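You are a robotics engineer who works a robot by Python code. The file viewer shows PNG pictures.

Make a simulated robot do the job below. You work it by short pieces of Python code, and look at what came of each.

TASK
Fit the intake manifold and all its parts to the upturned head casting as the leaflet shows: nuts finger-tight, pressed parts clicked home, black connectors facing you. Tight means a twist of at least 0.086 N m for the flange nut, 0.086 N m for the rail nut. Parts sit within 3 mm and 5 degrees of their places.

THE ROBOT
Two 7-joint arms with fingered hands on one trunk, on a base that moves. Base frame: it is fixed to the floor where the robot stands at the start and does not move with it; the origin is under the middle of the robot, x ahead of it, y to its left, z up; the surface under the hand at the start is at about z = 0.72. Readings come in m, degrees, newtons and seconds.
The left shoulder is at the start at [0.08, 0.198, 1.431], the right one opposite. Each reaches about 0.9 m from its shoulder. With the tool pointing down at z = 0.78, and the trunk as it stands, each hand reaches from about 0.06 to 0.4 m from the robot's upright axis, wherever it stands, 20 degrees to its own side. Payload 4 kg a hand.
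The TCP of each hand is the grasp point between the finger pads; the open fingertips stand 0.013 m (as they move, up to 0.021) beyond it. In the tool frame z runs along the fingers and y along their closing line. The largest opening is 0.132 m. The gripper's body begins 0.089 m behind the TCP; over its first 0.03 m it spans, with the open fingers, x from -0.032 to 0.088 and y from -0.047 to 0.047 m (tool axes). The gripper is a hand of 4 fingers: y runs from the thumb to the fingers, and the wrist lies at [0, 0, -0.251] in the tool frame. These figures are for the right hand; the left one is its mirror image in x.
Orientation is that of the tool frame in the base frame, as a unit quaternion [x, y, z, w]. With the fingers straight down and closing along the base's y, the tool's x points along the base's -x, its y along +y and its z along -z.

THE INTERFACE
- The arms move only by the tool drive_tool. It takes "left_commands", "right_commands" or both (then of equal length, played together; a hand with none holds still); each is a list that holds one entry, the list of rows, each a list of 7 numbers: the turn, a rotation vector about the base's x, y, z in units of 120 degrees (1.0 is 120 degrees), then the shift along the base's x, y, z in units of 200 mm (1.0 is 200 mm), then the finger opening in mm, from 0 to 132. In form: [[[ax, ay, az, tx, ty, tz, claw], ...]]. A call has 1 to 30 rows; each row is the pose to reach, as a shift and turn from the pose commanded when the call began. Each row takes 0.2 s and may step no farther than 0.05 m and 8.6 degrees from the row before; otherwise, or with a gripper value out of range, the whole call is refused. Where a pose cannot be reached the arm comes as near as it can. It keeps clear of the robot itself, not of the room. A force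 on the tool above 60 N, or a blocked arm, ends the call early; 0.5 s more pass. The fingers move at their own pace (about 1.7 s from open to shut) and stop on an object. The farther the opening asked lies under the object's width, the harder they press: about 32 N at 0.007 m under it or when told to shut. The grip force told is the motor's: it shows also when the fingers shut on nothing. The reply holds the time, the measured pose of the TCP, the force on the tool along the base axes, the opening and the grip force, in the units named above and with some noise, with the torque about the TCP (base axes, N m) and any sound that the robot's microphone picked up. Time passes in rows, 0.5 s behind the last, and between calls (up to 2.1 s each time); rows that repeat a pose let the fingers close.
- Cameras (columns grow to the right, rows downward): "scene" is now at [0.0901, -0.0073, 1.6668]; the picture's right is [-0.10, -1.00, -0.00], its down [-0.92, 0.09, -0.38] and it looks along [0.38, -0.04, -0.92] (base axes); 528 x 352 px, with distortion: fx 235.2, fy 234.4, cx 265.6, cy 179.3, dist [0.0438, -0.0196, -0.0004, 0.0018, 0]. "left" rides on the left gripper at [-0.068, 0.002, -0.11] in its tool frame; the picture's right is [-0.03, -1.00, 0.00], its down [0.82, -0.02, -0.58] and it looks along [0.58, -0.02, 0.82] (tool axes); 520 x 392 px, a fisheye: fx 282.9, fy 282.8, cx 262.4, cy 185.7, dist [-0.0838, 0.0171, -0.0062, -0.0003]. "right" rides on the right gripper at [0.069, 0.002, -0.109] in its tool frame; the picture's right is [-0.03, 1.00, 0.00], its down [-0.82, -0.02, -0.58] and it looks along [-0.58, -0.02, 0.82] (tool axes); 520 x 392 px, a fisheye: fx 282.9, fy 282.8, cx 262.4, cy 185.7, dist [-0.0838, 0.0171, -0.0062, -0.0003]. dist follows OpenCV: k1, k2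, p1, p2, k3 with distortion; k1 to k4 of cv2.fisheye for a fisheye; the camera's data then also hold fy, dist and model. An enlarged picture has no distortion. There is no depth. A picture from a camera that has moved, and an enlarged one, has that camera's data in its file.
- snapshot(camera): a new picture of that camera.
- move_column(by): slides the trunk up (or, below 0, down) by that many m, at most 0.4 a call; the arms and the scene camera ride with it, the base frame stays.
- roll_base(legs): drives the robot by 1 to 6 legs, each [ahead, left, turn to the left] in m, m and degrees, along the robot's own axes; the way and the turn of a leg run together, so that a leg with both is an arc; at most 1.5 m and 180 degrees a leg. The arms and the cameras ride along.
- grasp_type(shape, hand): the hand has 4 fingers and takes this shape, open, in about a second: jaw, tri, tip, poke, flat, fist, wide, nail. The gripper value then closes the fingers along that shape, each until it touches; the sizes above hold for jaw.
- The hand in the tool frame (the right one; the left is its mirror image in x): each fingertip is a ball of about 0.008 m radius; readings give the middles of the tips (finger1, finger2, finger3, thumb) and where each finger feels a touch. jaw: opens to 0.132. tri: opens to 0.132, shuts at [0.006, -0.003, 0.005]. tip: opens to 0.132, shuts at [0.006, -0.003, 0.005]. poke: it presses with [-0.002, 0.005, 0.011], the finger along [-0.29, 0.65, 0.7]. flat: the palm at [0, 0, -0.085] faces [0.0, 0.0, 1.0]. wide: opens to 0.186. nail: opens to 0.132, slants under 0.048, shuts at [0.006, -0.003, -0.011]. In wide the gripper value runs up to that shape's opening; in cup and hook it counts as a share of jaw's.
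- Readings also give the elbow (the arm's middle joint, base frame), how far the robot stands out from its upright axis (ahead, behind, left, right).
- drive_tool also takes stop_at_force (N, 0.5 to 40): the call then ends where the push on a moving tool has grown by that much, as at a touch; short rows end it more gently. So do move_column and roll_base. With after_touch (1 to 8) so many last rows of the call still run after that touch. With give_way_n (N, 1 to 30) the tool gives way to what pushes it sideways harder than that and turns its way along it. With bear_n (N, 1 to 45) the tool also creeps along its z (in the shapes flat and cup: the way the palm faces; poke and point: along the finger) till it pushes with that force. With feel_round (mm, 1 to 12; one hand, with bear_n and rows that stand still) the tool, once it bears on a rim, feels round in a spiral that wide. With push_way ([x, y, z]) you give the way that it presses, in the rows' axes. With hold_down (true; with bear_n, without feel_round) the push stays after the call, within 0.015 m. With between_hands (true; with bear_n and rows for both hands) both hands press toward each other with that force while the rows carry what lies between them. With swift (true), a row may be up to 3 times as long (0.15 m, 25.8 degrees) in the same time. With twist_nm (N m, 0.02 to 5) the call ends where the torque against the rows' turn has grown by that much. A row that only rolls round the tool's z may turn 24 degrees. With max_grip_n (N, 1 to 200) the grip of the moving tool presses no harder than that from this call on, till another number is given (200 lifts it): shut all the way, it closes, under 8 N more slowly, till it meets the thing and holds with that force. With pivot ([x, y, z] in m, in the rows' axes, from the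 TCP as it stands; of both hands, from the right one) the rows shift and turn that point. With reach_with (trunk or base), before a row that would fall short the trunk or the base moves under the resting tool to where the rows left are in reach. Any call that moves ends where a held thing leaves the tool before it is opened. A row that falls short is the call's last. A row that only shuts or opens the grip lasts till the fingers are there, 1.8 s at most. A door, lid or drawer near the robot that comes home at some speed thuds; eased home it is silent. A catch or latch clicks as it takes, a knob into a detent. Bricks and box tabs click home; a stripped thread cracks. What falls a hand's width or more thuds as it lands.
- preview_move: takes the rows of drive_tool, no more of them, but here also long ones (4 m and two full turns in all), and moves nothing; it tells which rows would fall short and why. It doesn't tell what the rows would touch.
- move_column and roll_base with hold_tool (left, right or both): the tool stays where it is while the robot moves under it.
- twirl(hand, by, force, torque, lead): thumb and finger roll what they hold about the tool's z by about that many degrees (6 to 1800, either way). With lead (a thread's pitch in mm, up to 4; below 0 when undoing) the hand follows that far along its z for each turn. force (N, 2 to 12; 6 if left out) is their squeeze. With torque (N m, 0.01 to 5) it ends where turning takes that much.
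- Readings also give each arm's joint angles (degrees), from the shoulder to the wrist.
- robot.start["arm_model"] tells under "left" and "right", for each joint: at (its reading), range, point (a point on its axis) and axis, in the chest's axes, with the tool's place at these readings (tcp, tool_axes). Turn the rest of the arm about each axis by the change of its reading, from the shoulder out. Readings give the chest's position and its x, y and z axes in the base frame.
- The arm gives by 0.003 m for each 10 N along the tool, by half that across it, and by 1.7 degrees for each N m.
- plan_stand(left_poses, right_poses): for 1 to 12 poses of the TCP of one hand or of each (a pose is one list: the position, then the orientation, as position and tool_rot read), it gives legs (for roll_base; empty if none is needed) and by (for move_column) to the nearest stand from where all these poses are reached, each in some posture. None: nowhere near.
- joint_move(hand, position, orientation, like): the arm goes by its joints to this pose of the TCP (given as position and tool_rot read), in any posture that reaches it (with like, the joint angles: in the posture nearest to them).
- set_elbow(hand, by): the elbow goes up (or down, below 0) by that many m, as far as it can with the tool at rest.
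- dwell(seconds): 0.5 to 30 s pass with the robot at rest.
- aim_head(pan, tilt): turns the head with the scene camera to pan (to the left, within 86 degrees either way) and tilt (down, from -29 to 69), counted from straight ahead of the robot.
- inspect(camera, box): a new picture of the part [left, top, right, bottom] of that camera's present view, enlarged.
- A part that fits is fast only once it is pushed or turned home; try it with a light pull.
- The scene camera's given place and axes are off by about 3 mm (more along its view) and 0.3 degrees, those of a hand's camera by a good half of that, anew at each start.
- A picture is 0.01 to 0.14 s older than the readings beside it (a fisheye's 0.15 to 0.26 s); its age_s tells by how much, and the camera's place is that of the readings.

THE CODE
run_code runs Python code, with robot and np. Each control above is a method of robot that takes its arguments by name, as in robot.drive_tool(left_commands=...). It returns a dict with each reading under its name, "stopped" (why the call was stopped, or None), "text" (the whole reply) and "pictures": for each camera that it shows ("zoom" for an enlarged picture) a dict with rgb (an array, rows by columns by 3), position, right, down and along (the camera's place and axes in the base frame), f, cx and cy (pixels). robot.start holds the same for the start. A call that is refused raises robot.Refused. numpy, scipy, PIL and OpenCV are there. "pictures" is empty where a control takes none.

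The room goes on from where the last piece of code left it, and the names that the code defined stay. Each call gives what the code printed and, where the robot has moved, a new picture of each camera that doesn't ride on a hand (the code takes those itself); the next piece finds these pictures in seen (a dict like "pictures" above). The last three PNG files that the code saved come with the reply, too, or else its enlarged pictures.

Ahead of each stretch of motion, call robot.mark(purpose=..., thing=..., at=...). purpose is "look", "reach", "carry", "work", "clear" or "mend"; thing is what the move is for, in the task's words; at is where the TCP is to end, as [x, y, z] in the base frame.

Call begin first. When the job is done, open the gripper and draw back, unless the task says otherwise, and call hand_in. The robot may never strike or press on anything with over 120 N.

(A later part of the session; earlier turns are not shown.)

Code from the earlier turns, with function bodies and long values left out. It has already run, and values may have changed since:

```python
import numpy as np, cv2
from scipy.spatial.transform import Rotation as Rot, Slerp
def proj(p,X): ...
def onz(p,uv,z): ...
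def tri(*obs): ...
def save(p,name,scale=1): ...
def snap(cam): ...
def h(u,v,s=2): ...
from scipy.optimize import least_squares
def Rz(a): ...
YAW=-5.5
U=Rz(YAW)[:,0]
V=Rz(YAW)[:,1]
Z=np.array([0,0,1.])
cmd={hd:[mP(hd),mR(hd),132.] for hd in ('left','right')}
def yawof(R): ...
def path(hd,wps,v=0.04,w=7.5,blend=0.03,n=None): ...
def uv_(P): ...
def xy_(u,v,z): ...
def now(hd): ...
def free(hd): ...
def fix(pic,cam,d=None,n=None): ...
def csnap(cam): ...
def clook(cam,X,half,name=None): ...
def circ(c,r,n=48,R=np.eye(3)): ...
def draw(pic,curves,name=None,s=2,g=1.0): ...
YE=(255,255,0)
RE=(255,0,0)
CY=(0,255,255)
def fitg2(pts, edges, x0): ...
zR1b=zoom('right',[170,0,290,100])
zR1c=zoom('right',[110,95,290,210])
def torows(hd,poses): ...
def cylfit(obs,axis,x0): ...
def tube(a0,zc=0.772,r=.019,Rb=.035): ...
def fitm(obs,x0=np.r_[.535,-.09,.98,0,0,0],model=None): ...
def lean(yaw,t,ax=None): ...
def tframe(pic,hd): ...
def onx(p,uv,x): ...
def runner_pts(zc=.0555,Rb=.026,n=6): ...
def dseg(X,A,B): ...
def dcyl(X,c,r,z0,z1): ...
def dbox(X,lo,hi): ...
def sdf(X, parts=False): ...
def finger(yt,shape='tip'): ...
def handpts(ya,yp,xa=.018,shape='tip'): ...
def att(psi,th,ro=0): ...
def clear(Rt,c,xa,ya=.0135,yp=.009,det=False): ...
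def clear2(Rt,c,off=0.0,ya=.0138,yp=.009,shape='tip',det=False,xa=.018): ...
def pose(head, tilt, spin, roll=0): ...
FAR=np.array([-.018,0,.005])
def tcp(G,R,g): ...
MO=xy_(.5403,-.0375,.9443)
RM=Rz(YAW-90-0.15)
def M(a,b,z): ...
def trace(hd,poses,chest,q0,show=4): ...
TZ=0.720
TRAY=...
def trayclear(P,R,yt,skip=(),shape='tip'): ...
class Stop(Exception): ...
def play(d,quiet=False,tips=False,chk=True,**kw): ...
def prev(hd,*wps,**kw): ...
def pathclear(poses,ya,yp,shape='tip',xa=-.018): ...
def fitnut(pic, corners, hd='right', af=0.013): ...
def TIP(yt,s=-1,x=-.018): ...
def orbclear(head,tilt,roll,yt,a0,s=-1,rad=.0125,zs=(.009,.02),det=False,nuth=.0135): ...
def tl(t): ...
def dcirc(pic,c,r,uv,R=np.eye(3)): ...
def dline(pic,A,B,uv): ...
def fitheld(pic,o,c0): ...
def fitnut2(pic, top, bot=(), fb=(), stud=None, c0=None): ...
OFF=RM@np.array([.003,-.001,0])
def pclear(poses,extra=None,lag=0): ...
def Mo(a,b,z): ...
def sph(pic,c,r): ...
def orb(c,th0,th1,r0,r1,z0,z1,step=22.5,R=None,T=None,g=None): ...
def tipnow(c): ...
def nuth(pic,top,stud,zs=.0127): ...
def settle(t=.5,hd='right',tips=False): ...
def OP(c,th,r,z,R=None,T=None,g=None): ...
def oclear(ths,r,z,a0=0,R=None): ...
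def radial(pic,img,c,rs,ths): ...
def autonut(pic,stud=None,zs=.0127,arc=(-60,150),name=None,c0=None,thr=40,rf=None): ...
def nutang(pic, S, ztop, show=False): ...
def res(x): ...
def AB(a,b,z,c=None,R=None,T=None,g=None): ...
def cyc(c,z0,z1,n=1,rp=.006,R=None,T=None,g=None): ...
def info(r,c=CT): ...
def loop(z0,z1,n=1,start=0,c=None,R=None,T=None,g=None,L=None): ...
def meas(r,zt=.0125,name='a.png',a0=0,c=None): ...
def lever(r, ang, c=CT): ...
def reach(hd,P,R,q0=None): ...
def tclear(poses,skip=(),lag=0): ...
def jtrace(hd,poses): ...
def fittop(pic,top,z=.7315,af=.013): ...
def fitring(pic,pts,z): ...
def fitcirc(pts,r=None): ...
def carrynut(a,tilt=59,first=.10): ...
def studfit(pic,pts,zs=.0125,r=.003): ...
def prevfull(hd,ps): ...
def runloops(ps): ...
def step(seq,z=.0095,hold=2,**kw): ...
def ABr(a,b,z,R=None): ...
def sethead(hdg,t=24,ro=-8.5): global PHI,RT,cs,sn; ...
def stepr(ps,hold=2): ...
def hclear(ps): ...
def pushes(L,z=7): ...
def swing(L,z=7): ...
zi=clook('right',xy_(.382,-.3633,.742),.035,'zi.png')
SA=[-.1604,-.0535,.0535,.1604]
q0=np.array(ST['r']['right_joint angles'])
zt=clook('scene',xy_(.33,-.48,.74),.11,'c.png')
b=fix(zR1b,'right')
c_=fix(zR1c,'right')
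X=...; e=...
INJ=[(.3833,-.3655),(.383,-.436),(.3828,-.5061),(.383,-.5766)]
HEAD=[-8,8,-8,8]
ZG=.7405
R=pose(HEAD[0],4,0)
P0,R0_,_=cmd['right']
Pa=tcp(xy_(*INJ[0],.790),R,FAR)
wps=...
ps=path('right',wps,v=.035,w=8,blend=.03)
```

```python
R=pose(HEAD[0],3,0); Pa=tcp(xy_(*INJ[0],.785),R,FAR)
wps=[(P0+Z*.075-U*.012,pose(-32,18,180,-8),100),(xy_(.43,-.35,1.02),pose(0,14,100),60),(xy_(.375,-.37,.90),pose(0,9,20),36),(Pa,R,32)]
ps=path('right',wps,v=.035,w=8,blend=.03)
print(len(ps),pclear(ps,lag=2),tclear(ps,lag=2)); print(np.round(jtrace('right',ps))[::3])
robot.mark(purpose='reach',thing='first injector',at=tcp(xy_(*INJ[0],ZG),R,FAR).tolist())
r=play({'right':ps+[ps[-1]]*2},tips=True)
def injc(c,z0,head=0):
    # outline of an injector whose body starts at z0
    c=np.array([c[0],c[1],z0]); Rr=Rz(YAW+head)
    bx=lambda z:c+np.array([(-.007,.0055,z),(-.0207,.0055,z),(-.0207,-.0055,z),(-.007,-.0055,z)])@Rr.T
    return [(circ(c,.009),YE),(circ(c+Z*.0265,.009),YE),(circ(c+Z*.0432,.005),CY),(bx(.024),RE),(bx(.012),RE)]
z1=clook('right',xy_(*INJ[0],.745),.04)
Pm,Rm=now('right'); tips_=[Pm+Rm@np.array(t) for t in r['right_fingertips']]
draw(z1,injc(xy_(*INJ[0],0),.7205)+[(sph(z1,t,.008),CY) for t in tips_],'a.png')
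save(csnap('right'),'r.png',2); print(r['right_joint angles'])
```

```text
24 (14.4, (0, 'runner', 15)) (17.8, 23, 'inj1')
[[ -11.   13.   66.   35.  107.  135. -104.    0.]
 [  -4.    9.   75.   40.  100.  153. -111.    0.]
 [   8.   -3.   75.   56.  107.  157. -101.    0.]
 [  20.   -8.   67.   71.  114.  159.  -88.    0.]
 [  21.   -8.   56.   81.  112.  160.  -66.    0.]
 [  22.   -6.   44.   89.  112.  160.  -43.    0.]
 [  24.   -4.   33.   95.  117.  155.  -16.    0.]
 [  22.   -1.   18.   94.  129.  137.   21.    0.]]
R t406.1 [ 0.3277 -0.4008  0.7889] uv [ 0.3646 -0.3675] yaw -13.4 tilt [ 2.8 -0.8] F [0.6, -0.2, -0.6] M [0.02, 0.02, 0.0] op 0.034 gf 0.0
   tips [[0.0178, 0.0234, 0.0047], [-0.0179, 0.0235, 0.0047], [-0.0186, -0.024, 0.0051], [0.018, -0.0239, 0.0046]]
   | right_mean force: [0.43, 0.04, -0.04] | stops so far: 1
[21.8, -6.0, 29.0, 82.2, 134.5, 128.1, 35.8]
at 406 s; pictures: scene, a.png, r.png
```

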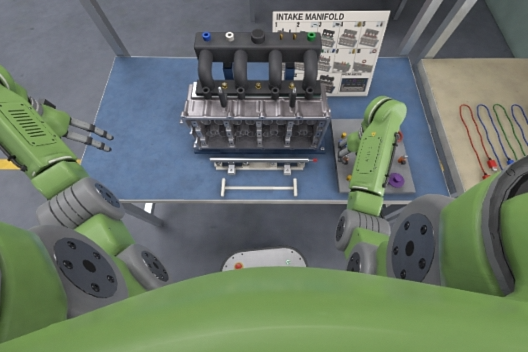

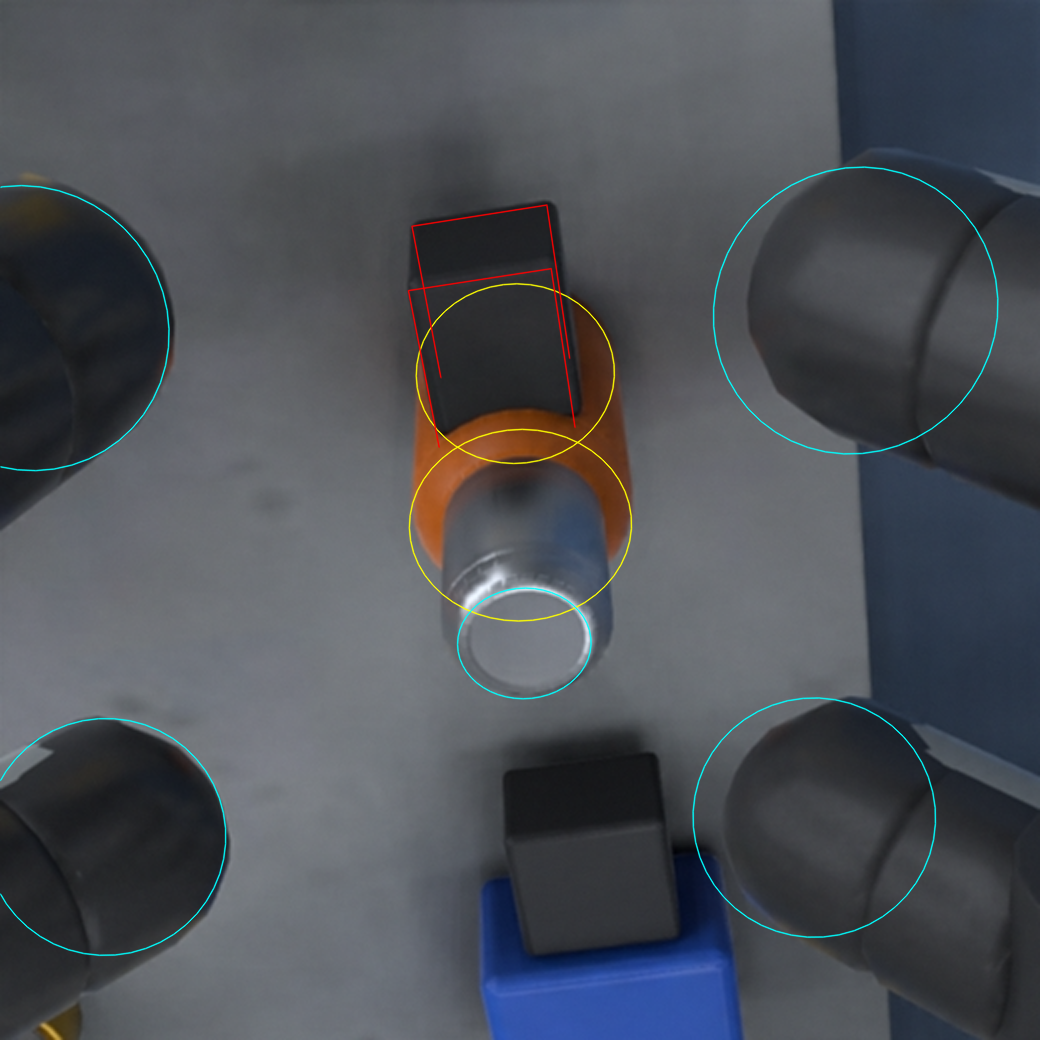

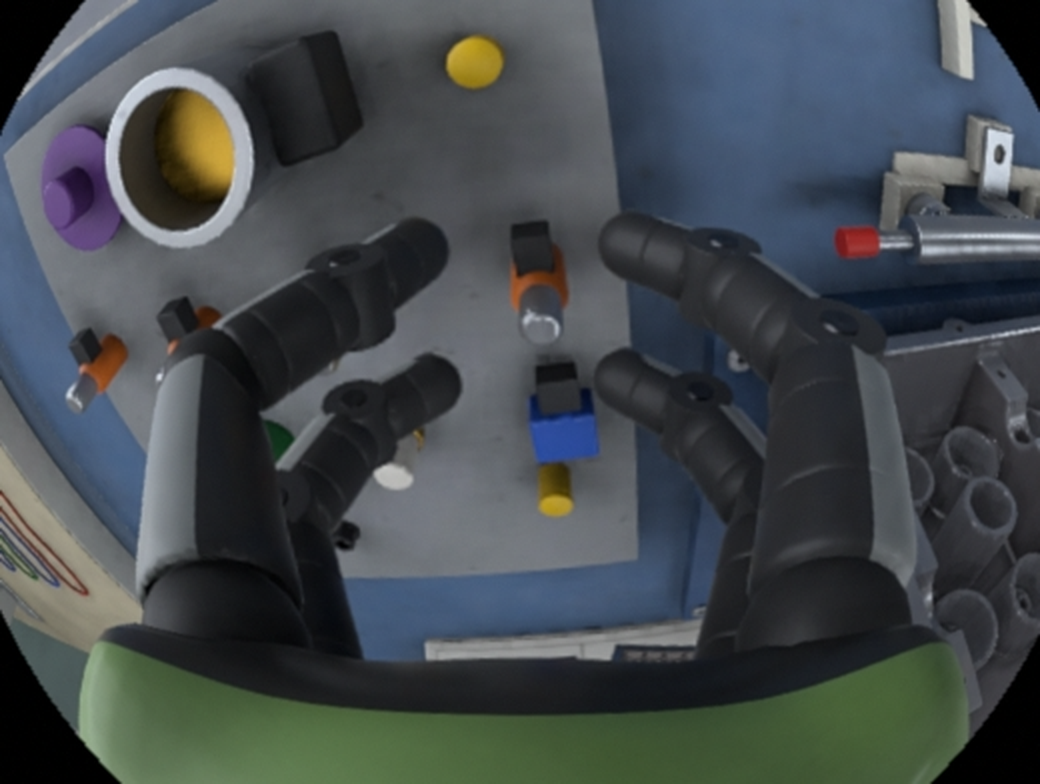

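```python
FARc=FAR+np.array([0,.0007,0])
def aim(G,R,g,hd='right'):
    # commanded pose that brings the tool point g to G, allowing for the present lag
    Pm,Rm=now(hd); dR=cmd[hd][1]@Rm.T
    return np.asarray(G)-R@g+(cmd[hd][0]-Pm),dR@R
ZG=.7392
G=xy_(.3833,-.3653,ZG); P,Rc_=aim(G,R,FARc)
ps=path('right',[(P,Rc_,30)],n=4)
r=play({'right':ps+[ps[-1]]},tips=True)
Pm,Rm=now('right'); print('grip point',uv_(Pm+Rm@FARc))
z1=clook('right',xy_(*INJ[0],.74),.035)
tips_=[Pm+Rm@np.array(t) for t in r['right_fingertips']]
draw(z1,injc(G,.7205)+[(sph(z1,t,.008),CY) for t in tips_],'a.png')
```

```text
R t407.4 [ 0.329  -0.3966  0.7437] uv [ 0.3655 -0.3632] yaw -13.5 tilt [ 3.  -0.5] F [0.1, 0.4, 0.2] M [0.02, -0.01, -0.01] op 0.0305 gf 0.1
   tips [[0.0176, 0.0234, 0.0047], [-0.0181, 0.0229, 0.0057], [-0.0174, -0.0224, 0.005], [0.0182, -0.0226, 0.0051]]
   | stops so far: 1
grip point [ 0.3837 -0.365   0.7397]
at 407 s; pictures: scene, a.png
```

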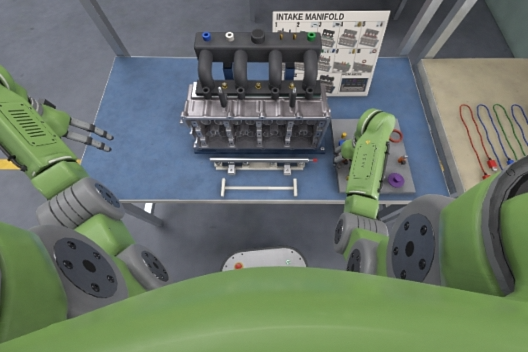

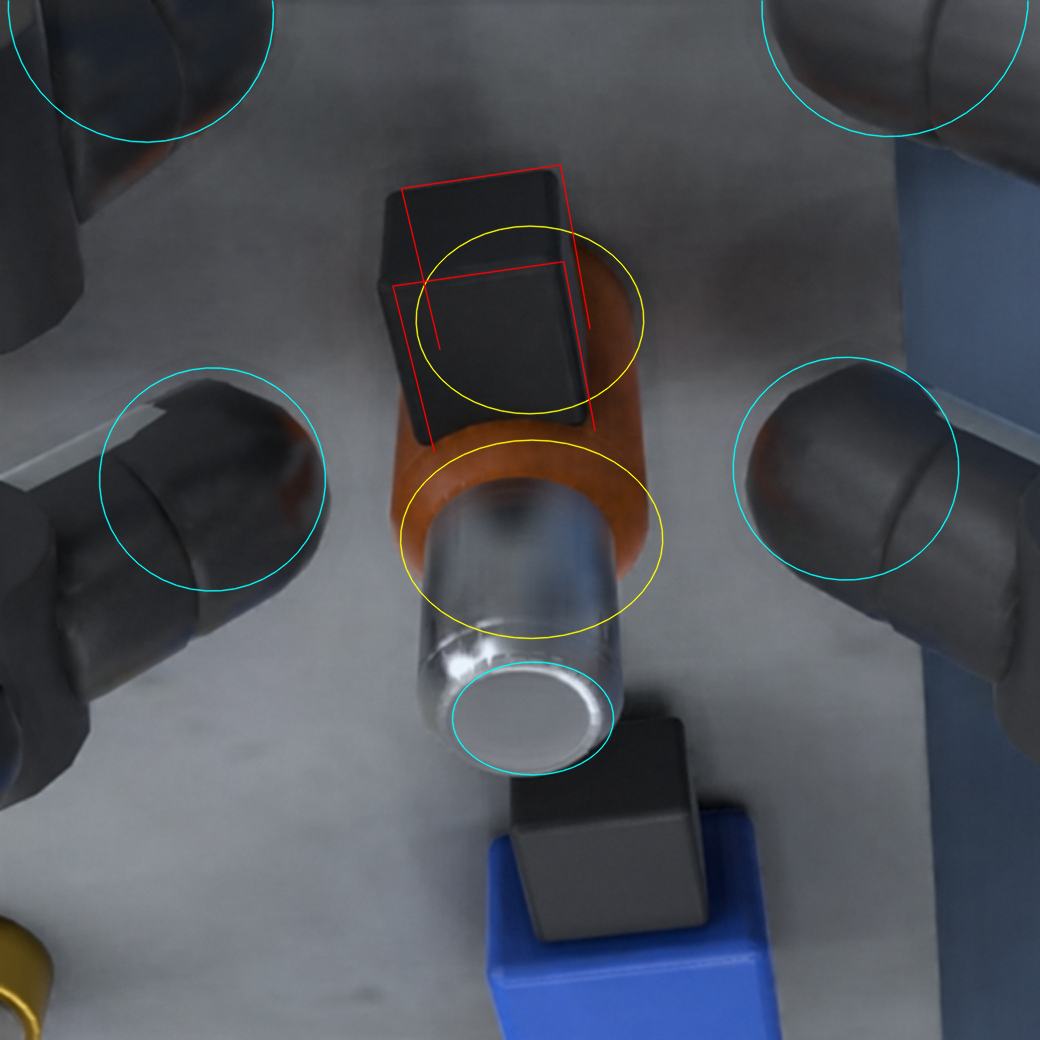

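```python
P,Rc_,_=cmd['right']; P=P-V*.0008-U*.0003
r=play({'right':[(P,Rc_,0)]*4},max_grip_n=16,tips=True)
Pm,Rm=now('right'); print('grip point',uv_(Pm+Rm@FARc))
z1=clook('right',xy_(*INJ[0],.74),.035)
tips_=[Pm+Rm@np.array(t) for t in r['right_fingertips']]
draw(z1,injc(G,.7205)+[(sph(z1,t,.008),CY) for t in tips_],'a.png')
```

```text
R t409.6 [ 0.3295 -0.3965  0.7444] uv [ 0.366  -0.3631] yaw -13.4 tilt [ 3.1 -0.4] F [-0.8, -0.4, -0.9] M [-0.01, -0.01, -0.02] op 0.0035 gf 16.0
   tips [[0.018, 0.0059, 0.0041], [-0.0179, 0.0126, 0.0048], [-0.0181, -0.0153, 0.0039], [0.0176, -0.0039, 0.0039]]
   | right_mean force: [-0.27, 0.11, -0.26] | right_touch: [-, [-0.0185, 0.0086, 0.0054], [-0.0187, -0.0097, 0.0047], -] | stops so far: 1
grip point [ 0.3842 -0.3648  0.7404]
at 410 s; pictures: scene, a.png
```

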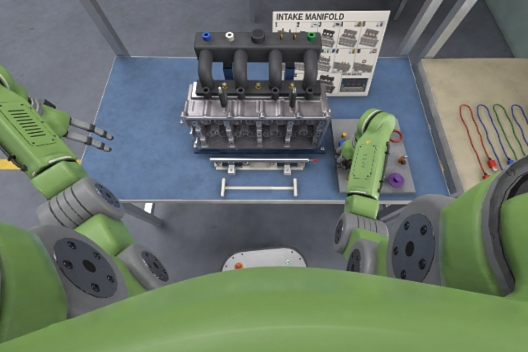

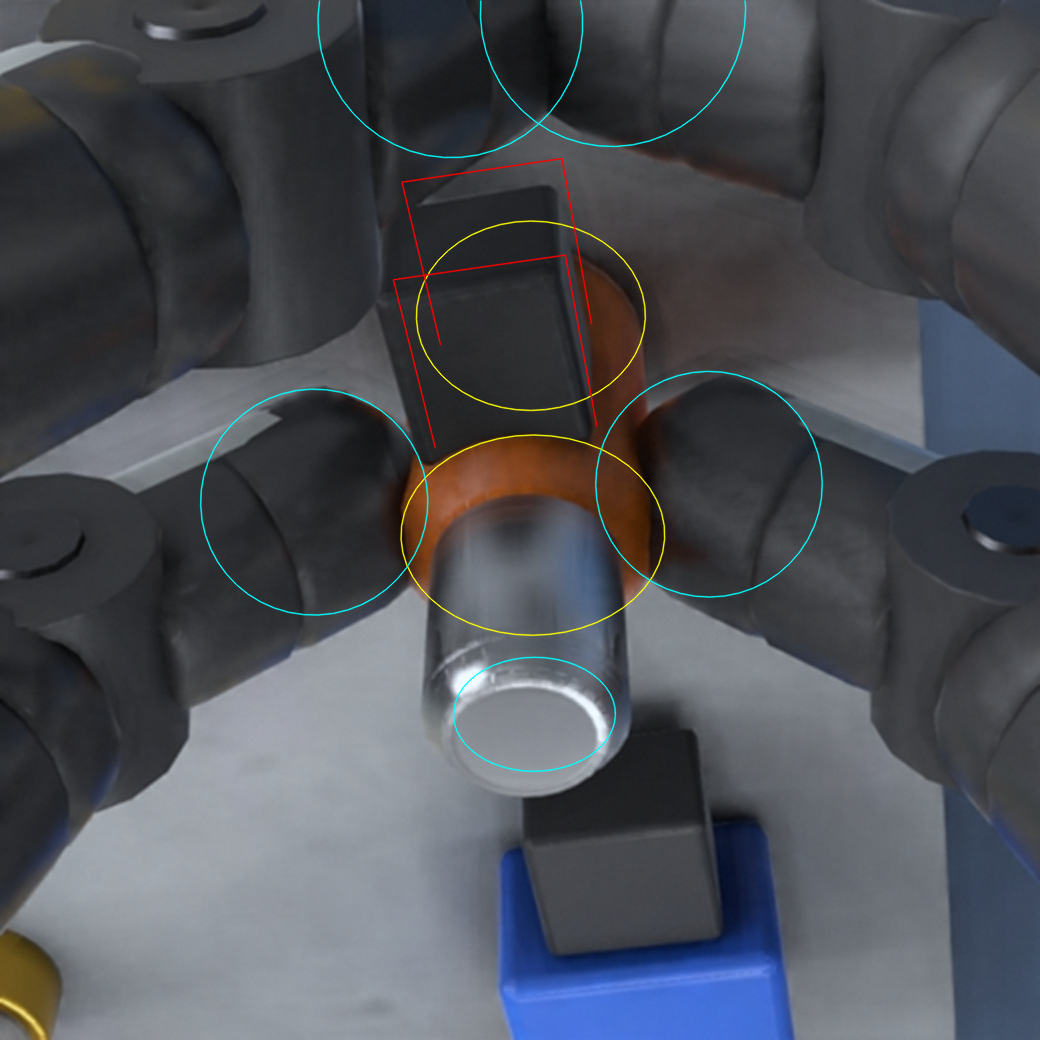

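```python
def avgpose(hd='right',n=4):
    L=[now(hd) for _ in range(n)]
    return np.mean([l[0] for l in L],0),Rot.from_matrix(np.array([l[1] for l in L])).mean().as_matrix(),np.std([l[0] for l in L],0)
print(avgpose())
zpick=z1; Ppick,Rpick=Pm,Rm
robot.mark(purpose='carry',thing='first injector',at=tcp(Mo(SA[0],-.036,.042),R,FAR).tolist())
P,Rc_,_=cmd['right']
r=play({'right':[(P+Z*d,Rc_,0) for d in (.003,.008,.016,.028,.045,.06,.06)]},tips=True)
Pm,Rm=now('right'); Gm=Pm+Rm@FARc
z2=clook('right',Gm-Z*.005,.035,'a.png')
zs1=clook('scene',Gm-Z*.005,.05,'b.png')
zl1=clook('left',Gm-Z*.005,.05,'c.png') if 0<proj(snap('left'),Gm)[0]<520 and 0<proj(snap('left'),Gm)[1]<392 else None
```

```text
(array([ 0.3295, -0.3965,  0.7444]), array([[-0.9713,  0.2317,  0.0537],
       [ 0.2317,  0.9728, -0.0071],
       [-0.0539,  0.0056, -0.9985]]), array([0., 0., 0.]))
R t411.3 [ 0.3283 -0.3952  0.8039] uv [ 0.3647 -0.3619] yaw -13.5 tilt [ 3.1 -0.4] F [-0.4, 0.0, -0.7] M [-0.02, 0.04, 0.03] op 0.0035 gf 15.7
   tips [[0.018, 0.0059, 0.0041], [-0.0179, 0.0126, 0.0048], [-0.0181, -0.0153, 0.0039], [0.0176, -0.0039, 0.0039]]
   | right_touch: [-, [-0.0177, 0.0084, 0.0056], [-0.0183, -0.0102, 0.004], -] | stops so far: 1
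at 411 s; pictures: scene, a.png, b.png
```

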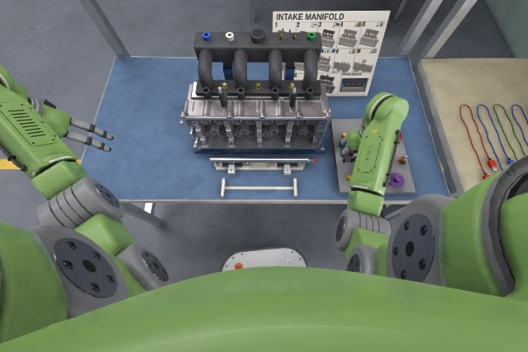

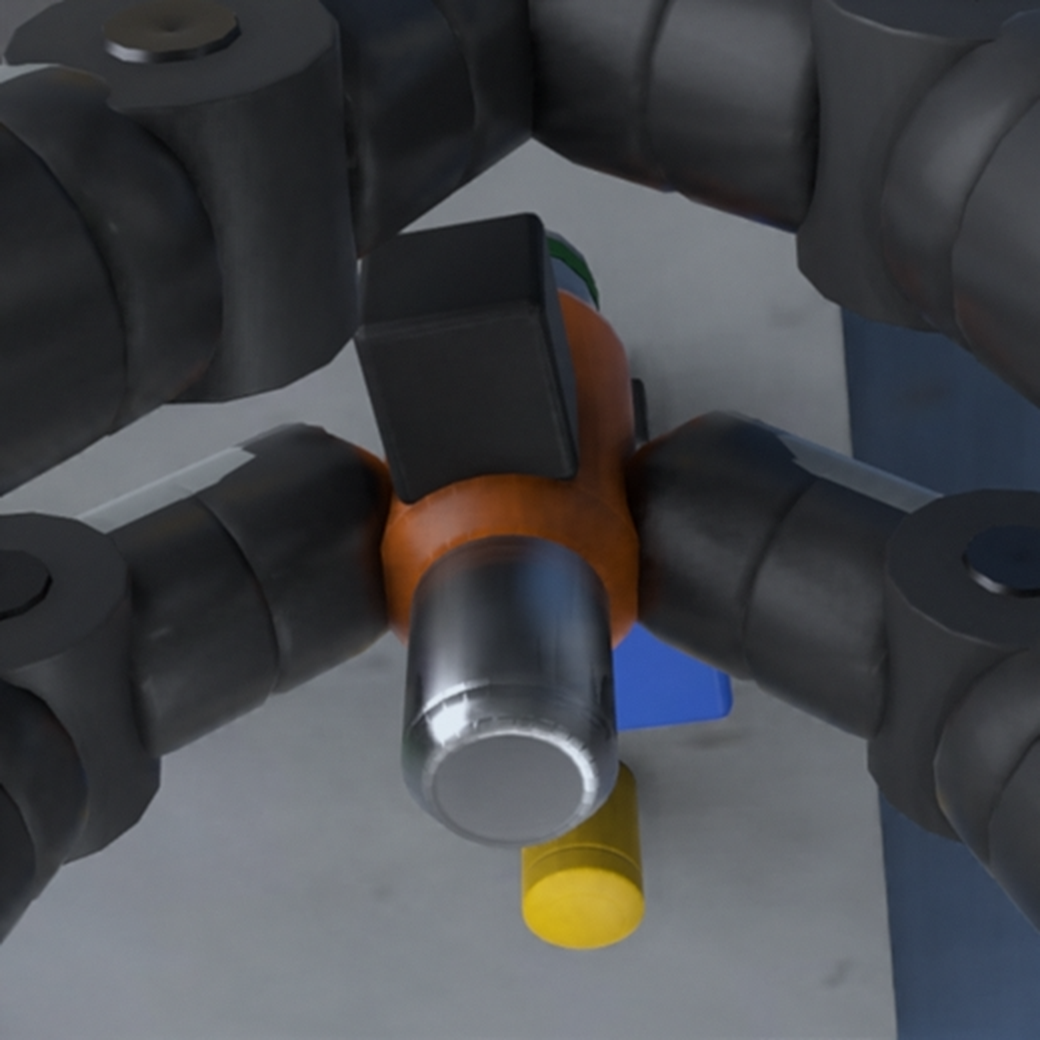

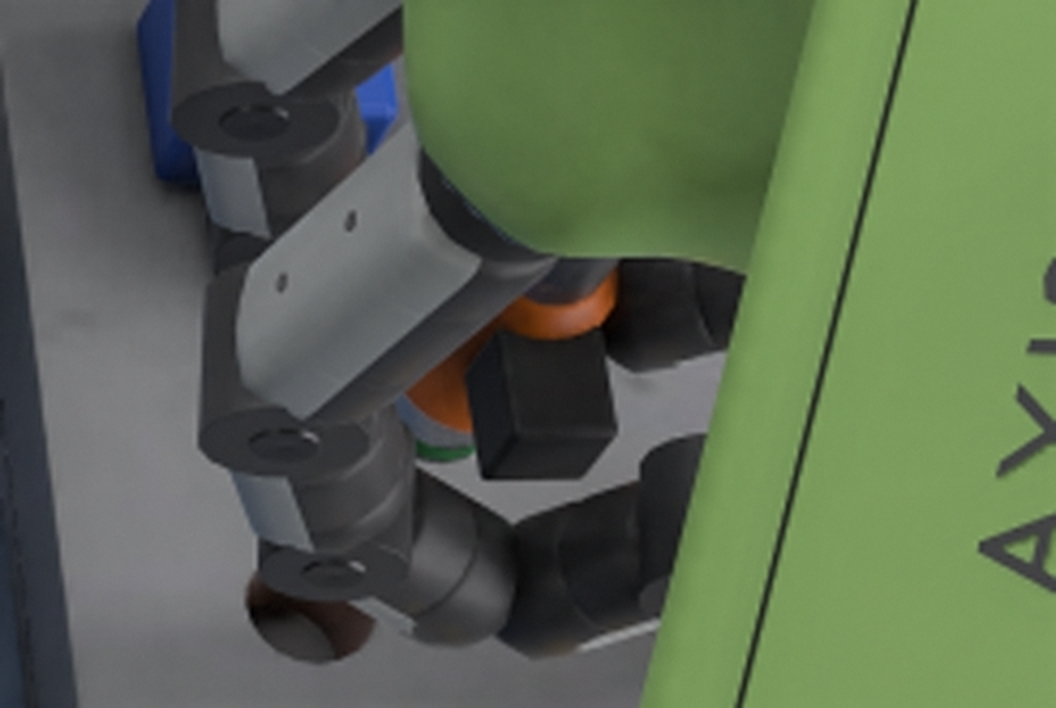

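```python
IM={'top':(0,0,.0432),'tl':(-.0205,-.0055,.024),'tr':(-.0205,.0055,.024),'br':(-.0205,.0055,.012),'bl':(-.0205,-.0055,.012),'jl':(-.0068,-.0055,.024),'jr':(-.0068,.0055,.024)}
def fitpose(pic,obs,model,X0,R0,pri=None,fixR=False):
    ks=list(obs); Q=np.array([model[k] for k in ks],float); uv=np.array([h(*obs[k]) for k in ks])
    def res(x):
        Rr=Rot.from_rotvec(x[3:]).as_matrix()@R0; X=X0+x[:3]
        e=(proj(pic,Q@Rr.T+X)-uv).ravel()/1.5
        return np.r_[e,pri(X,Rr) if pri else [],x[3:]/(1e-4 if fixR else .2)]
    s=least_squares(res,np.zeros(6),x_scale=.001); Rr=Rot.from_rotvec(s.x[3:]).as_matrix()@R0
    return X0+s.x[:3],Rr,np.round(s.fun[:2*len(ks)]*3).reshape(-1,2)
RB=Rz(YAW)
def ang(Rr): return np.round(np.degrees(Rot.from_matrix(RB.T@Rr).as_rotvec()),1)
o1={'top':(530,735),'tl':(381,303),'tr':(560,272),'br':(552,186),'jl':(430,463),'jr':(587,440)}
X,Rr,e=fitpose(zpick,o1,IM,xy_(*INJ[0],.7205),RB,pri=lambda X,Rr:[(X[2]-.7205)/.0003]); print(uv_(X),ang(Rr),e.ravel()); print('in tool',Rpick.T@(X+Rr[:,2]*.0195-Ppick))
o2={'top':(508,787),'tl':(358,335),'tr':(537,303),'br':(537,214),'jl':(408,503),'jr':(573,477)}
X2,R2,e=fitpose(z2,o2,IM,Gm-Z*.0195,RB,pri=lambda X,Rr:[((X+Rr[:,2]*.0195-Gm)[2])/.001]); print(uv_(X2),ang(R2),e.ravel()); print('in tool',Rm.T@(X2+R2[:,2]*.0195-Pm))
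def injd(X,Rr,L=.013):
    bx=lambda z:X+np.array([(-.007,.0055,z),(-.0207,.0055,z),(-.0207,-.0055,z),(-.007,-.0055,z)])@Rr.T; a=Rr[:,2]
    return [(circ(X,.0088,R=Rr),YE),(circ(X+a*.025,.0088,R=Rr),YE),(circ(X+a*.0432,.0045,R=Rr),CY),(bx(.024),RE),(bx(.012),RE),(circ(X-a*L,.007,R=Rr),CY)]
draw(z2,injd(X2,R2),'a.png'); draw(zs1,injd(X2,R2),'b.png')
```

```text
[ 0.3847 -0.3663  0.7205] [-0.7 -0.1  0.2] [-0. -4.  5. -1. -4.  4. -1. -7. -2.  4.  2.  4.]
in tool [-0.0186 -0.0005  0.0054]
[ 0.3831 -0.3646  0.7806] [ 0.5 -0.5  1. ] [-1. -5.  1. -1. -1.  4. -1. -8. -0.  4.  1.  6.]
in tool [-0.0182 -0.0003  0.0048]
at 411 s; pictures: a.png, b.png
```

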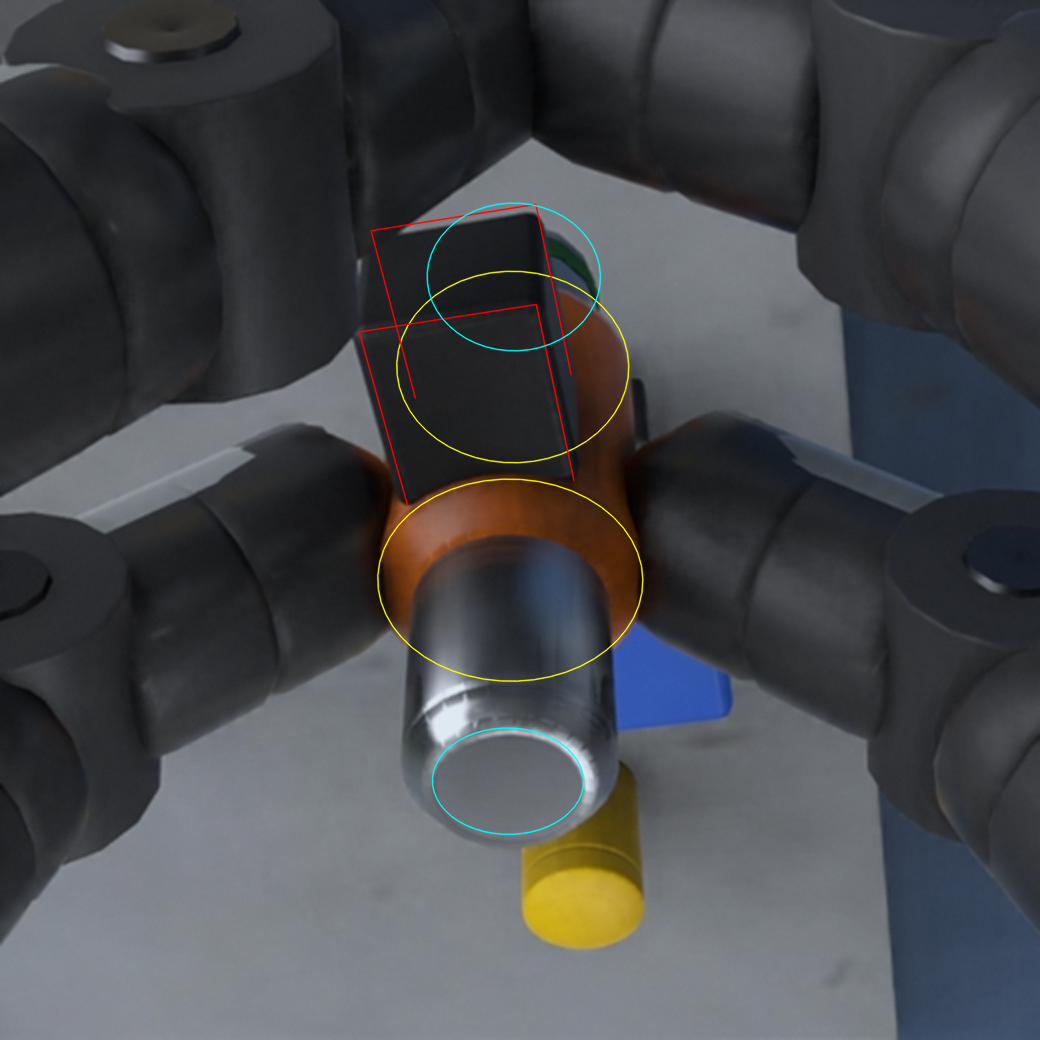

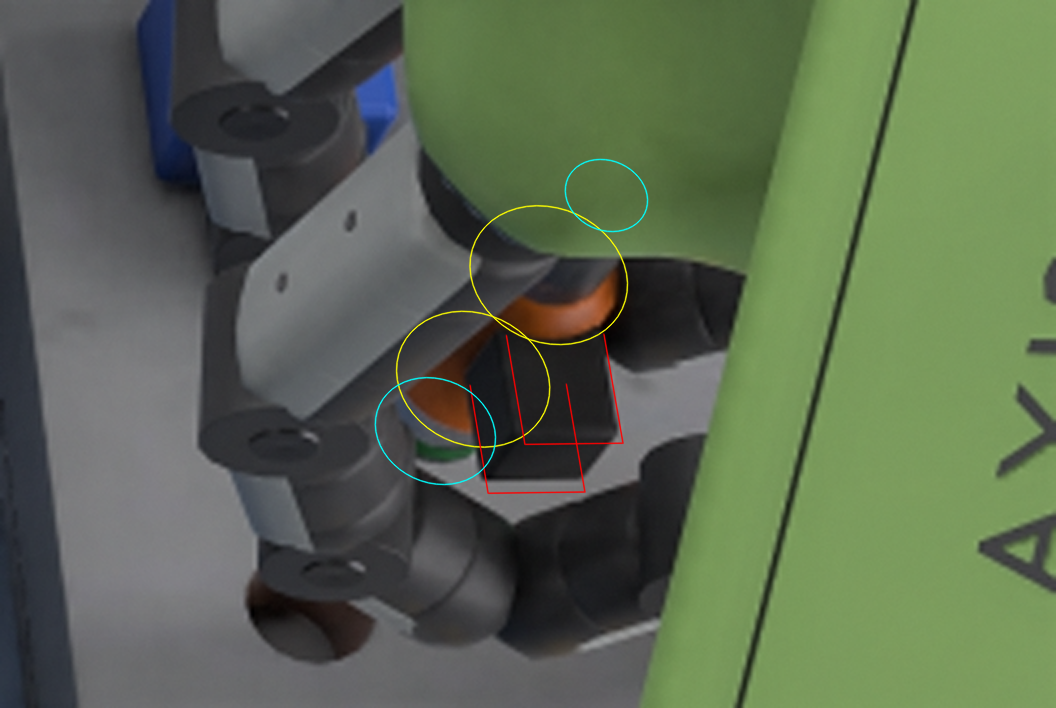

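```python
def heldclear(ps,S,skip=()):
    w=(99,None)
    for i,(P,R,g) in enumerate(ps):
        W=(S[:,:3]@R.T+P-OFF-MO)@RM; o=sdf(W,True); o['spigot']=dcyl(W,(0,.105),.02,0,.0975)
        for k,v in o.items():
            if k in skip: continue
            d=(v-S[:,3]).min()*1e3
            if d<w[0]: w=(round(float(d),1),i,k)
    return w
def place(Xt,Rt,Xh,Rh):
    # tool pose that brings the held frame (Xh,Rh in the tool) to (Xt,Rt)
    Rn=Rt@Rh.T; return Xt-Rn@Xh,Rn
Xh=Rm.T@(X2-Pm); Rh=Rm.T@R2
RMY=Rz(-5.65)
SZ=.0226
def injS(Xh,Rh): return np.array([(*(Xh+Rh@np.array(p[:3])),p[3]) for p in [(0,0,-.003,.007),(0,0,.01,.009),(0,0,.02,.009),(0,0,.037,.006),(-.014,0,.018,.009)]])
Pt,Rt=place(Mo(SA[0],-.036,SZ+.010+.007),RMY,Xh,Rh)
print(Pt,yawof(Rt),np.degrees(Rt[:2,2]))
free('right')
Rmid=pose(-8,12,0)
wps=[(xy_(.375,-.33,.95),Rmid),(xy_(.40,-.22,1.03),Rmid),(xy_(.455,.06,1.065),pose(-8,7,0)),(Pt+Z*.04,Rt),(Pt,Rt)]
ps=path('right',wps,v=.042,blend=.035)
print(len(ps),pclear(ps),heldclear(ps[:-1],injS(Xh,Rh)),tclear(ps,skip=('inj1','con1'))); print(np.round(jtrace('right',ps))[::3]); print(prevfull('right',ps))
print([np.round(uv_(p[0]),3) for p in ps])
```

```text
[0.4951 0.0762 1.0073] -14.721448097384288 [ 2.5096 -0.9654]
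18 (14.0, (17, 'runner', 0)) (12.3, 16, 'runner') (41.7, 2, 'casting')
[[ 21.  -7.  33.  86. 130. 136.  31.   0.]
 [ 17. -15.  53.  90. 113. 157.  19.   0.]
 [  2. -21.  82.  68. 104. 163.  27.   0.]
 [-14.  -6.  84.  49. 101. 163.  41.   0.]
 [-26.  20.  65.  39. 102. 162.  54.   0.]
 [-32.  57.  20.  35. 121. 144.  78.   0.]]
every row is in reach
right fingertips at the last pose, as now bent (base frame): [[0.482, 0.089, 1.002], [0.518, 0.086, 1.003], [0.511, 0.059, 1.004], [0.479, 0.079, 1.003]]
[array([ 0.366, -0.357,  0.826]), array([ 0.369, -0.348,  0.866]), array([ 0.372, -0.339,  0.907]), array([ 0.376, -0.326,  0.944]), array([ 0.382, -0.3  ,  0.972]), array([ 0.389, -0.267,  0.996]), array([ 0.397, -0.233,  1.019]), array([ 0.405, -0.197,  1.032]), array([ 0.412, -0.157,  1.038]), array([ 0.42 , -0.116,  1.043]), array([ 0.428, -0.076,  1.048]), array([ 0.436, -0.036,  1.053]), array([0.444, 0.004, 1.058]), array([0.453, 0.044, 1.062]), array([0.466, 0.082, 1.058]), array([0.48 , 0.112, 1.043]), array([0.486, 0.123, 1.022]), array([0.486, 0.123, 1.007])]
at 411 s; pictures: scene
```

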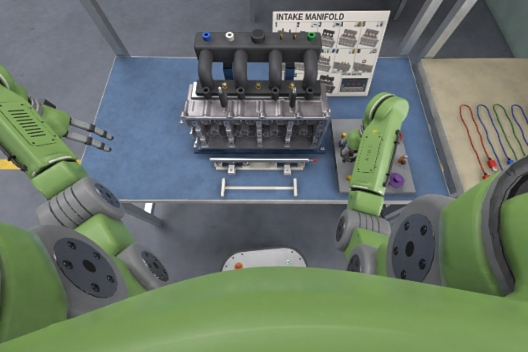

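```python
Rmid=pose(-8,17,0)
wps=[(xy_(.378,-.33,.95),pose(-8,14,0)),(xy_(.405,-.22,1.03),Rmid),(xy_(.455,.06,1.06),pose(-8,10,0)),(Pt+Z*.035,Rt),(Pt,Rt)]
ps=path('right',wps,v=.042,blend=.035); print(pclear(ps),heldclear(ps[:-1],injS(Xh,Rh)))
r=play({'right':ps+[ps[-1]]*2},tips=True)
Pm,Rm=now('right'); S_=Mo(SA[0],-.036,SZ)
z3=clook('right',S_+Z*.02,.04)
Xn=Pm+Rm@Xh; Rn=Rm@Rh
draw(z3,injd(Xn,Rn,.01)+[(circ(S_,.0124),(0,255,0)),(circ(S_,.0074),(0,255,0))],'a.png',g=.7)
zs1=clook('scene',S_+Z*.01,.05); draw(zs1,[(circ(S_,.0124),(0,255,0))],'b.png',g=.7)
print((Xn-Rn[:,2]*.01-S_)@RM*1e3,ang(Rn),r['right_joint angles'],r['chest position'])
```

```text
(14.0, (17, 'runner', 0)) (12.2, 16, 'runner')
R t416.0 [0.4981 0.0742 1.0083] uv [0.4887 0.1216] yaw -14.8 tilt [ 2.4 -1.4] F [-0.1, 0.3, -0.1] M [0.0, 0.03, 0.01] op 0.0035 gf 16.2
   tips [[0.018, 0.0059, 0.0041], [-0.0179, 0.0126, 0.0048], [-0.0181, -0.0153, 0.0039], [0.0176, -0.0039, 0.0039]]
   | right_mean force: [0.15, -0.23, -0.4] | right_touch: [-, [-0.0179, 0.0079, 0.0047], [-0.0185, -0.0111, 0.0033], -] | stops so far: 1
[1.9148 3.0375 7.987 ] [-0.4  0.1 -0.2] [-32.3, 65.0, 0.4, 42.3, 127.1, 135.1, 85.8] [-0.1177, -0.0502, 1.3099]
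at 416 s; pictures: scene, a.png, b.png
```

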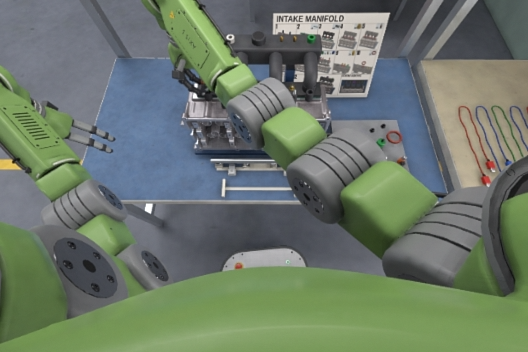

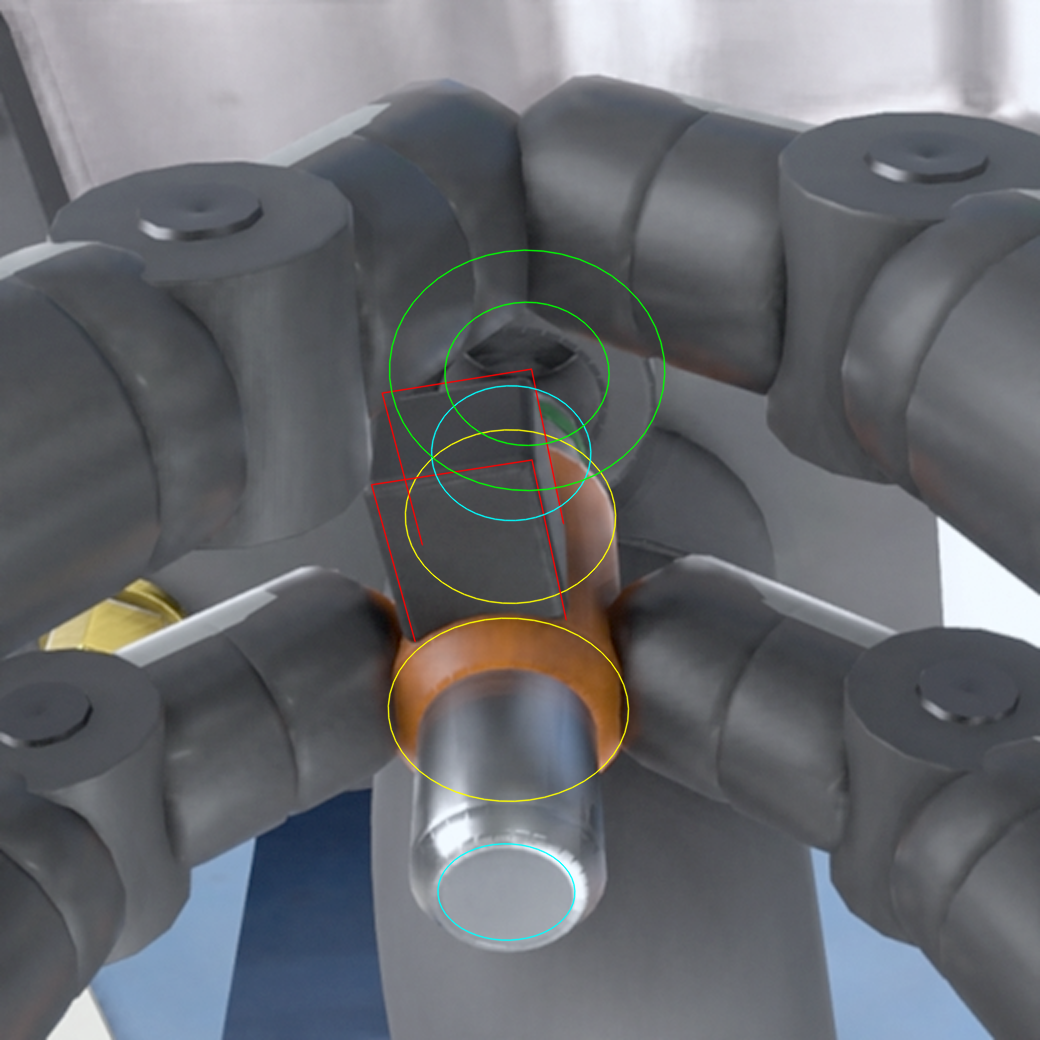

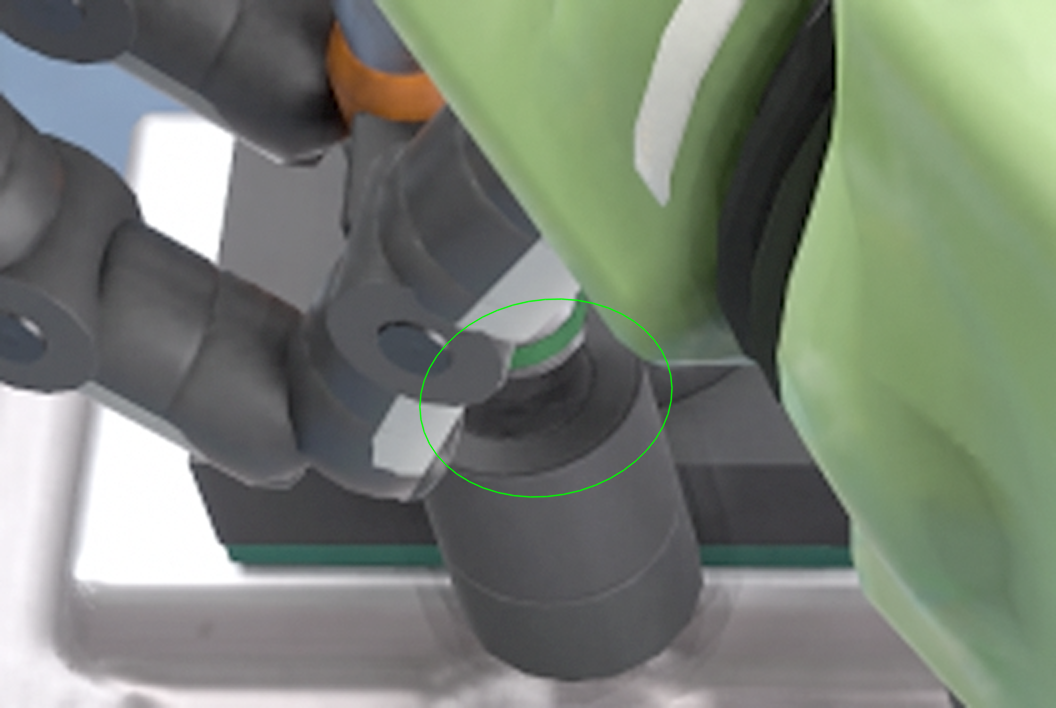

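```python
z4=clook('right',S_+Z*.002,.018)
def enh(p,lo=2,hi=90,name=None,s=2):
    a=p['rgb'].astype(np.float32); l,hh=np.percentile(a,lo),np.percentile(a,hi); b=np.clip((a-l)/(hh-l),0,1)*255
    q=dict(p); q['rgb']=b.astype(np.uint8)
    if name: save(q,name,s)
    return q
enh(z4,1,93,'a.png')
```

```text
at 416 s; pictures: a.png
```

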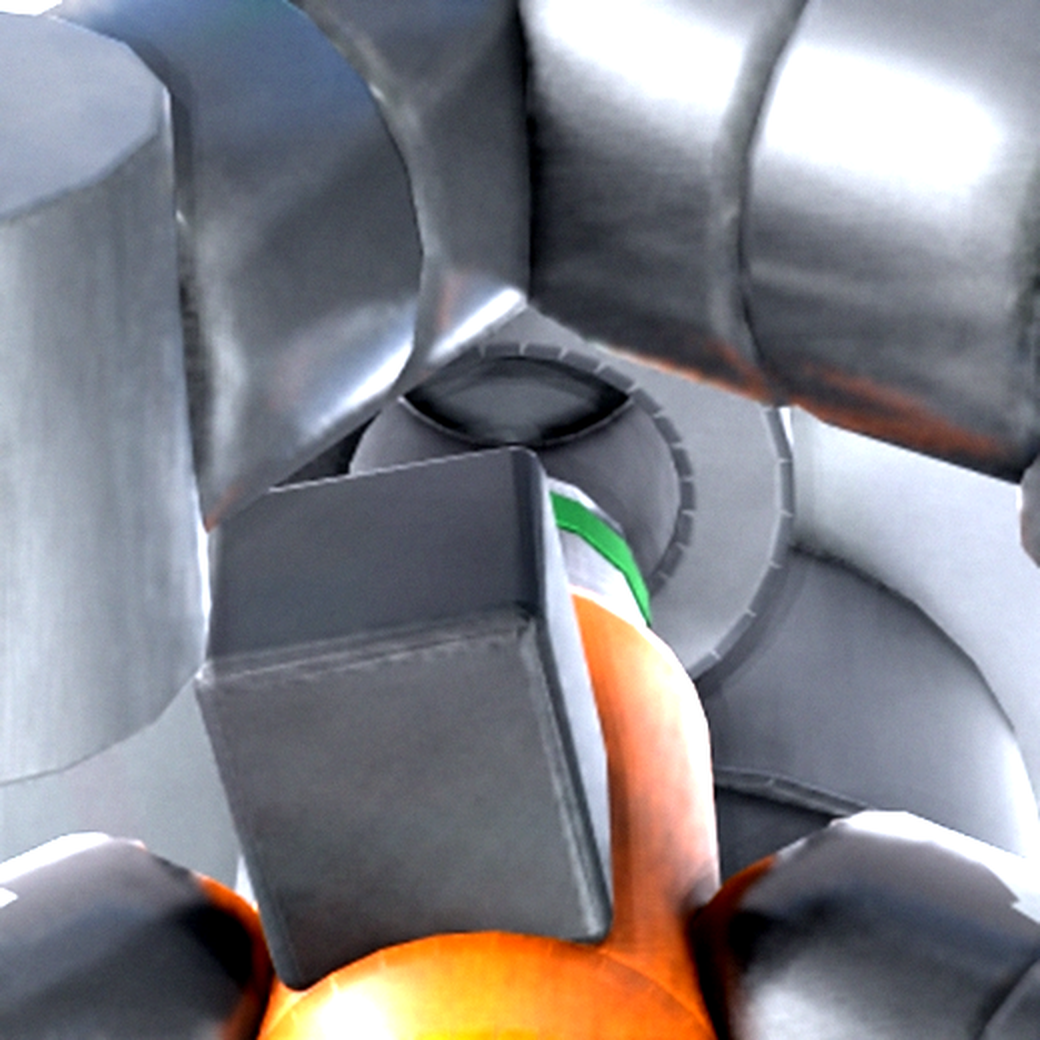

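```python
pts=[(355,470),(368,430),(402,397),(470,361),(520,356),(580,368),(630,398),(668,445),(678,490),(670,540),(645,582)]
for dz in (-.002,0,.002):
    c,r_,e=fitring(z4,pts,S_[2]+dz); print(dz,(xy_(*c)-S_)@RM*1e3,r_,e)
# bore floor
for dz in (-.012,-.014,-.016,-.018): 
    c,r_,e=fitring(z4,[(402,397),(440,428),(480,443),(540,444),(590,428),(630,398)],S_[2]+dz); print('floor',dz,(xy_(*c)-S_)@RM*1e3,r_)
print('nozzle',(Xn-Rn[:,2]*.01-S_)@RM*1e3)
draw(z4,injd(Xn,Rn,.010)+[(circ(Xn-Rn[:,2]*.008,.0068,R=Rn),YE)],'a.png',g=.7)
```

```text
-0.002 [ 1.3125  4.0332 -2.    ] 0.0073321025246210975 1.2890351141603418e-05
0 [1.0745 2.8516 0.    ] 0.0072348129920089274 1.26955485478834e-05
0.002 [0.8364 1.67   2.    ] 0.00713752481739758 1.2499351229706794e-05
floor -0.012 [  0.7067   0.3653 -12.    ] 0.006779409663288015
floor -0.014 [  0.9224   1.4277 -14.    ] 0.006863814776916209
floor -0.016 [  1.138    2.4902 -16.    ] 0.006948219821664867
floor -0.018 [  1.3537   3.5526 -18.    ] 0.007032624805717904
nozzle [1.9148 3.0375 7.987 ]
at 416 s; pictures: a.png
```

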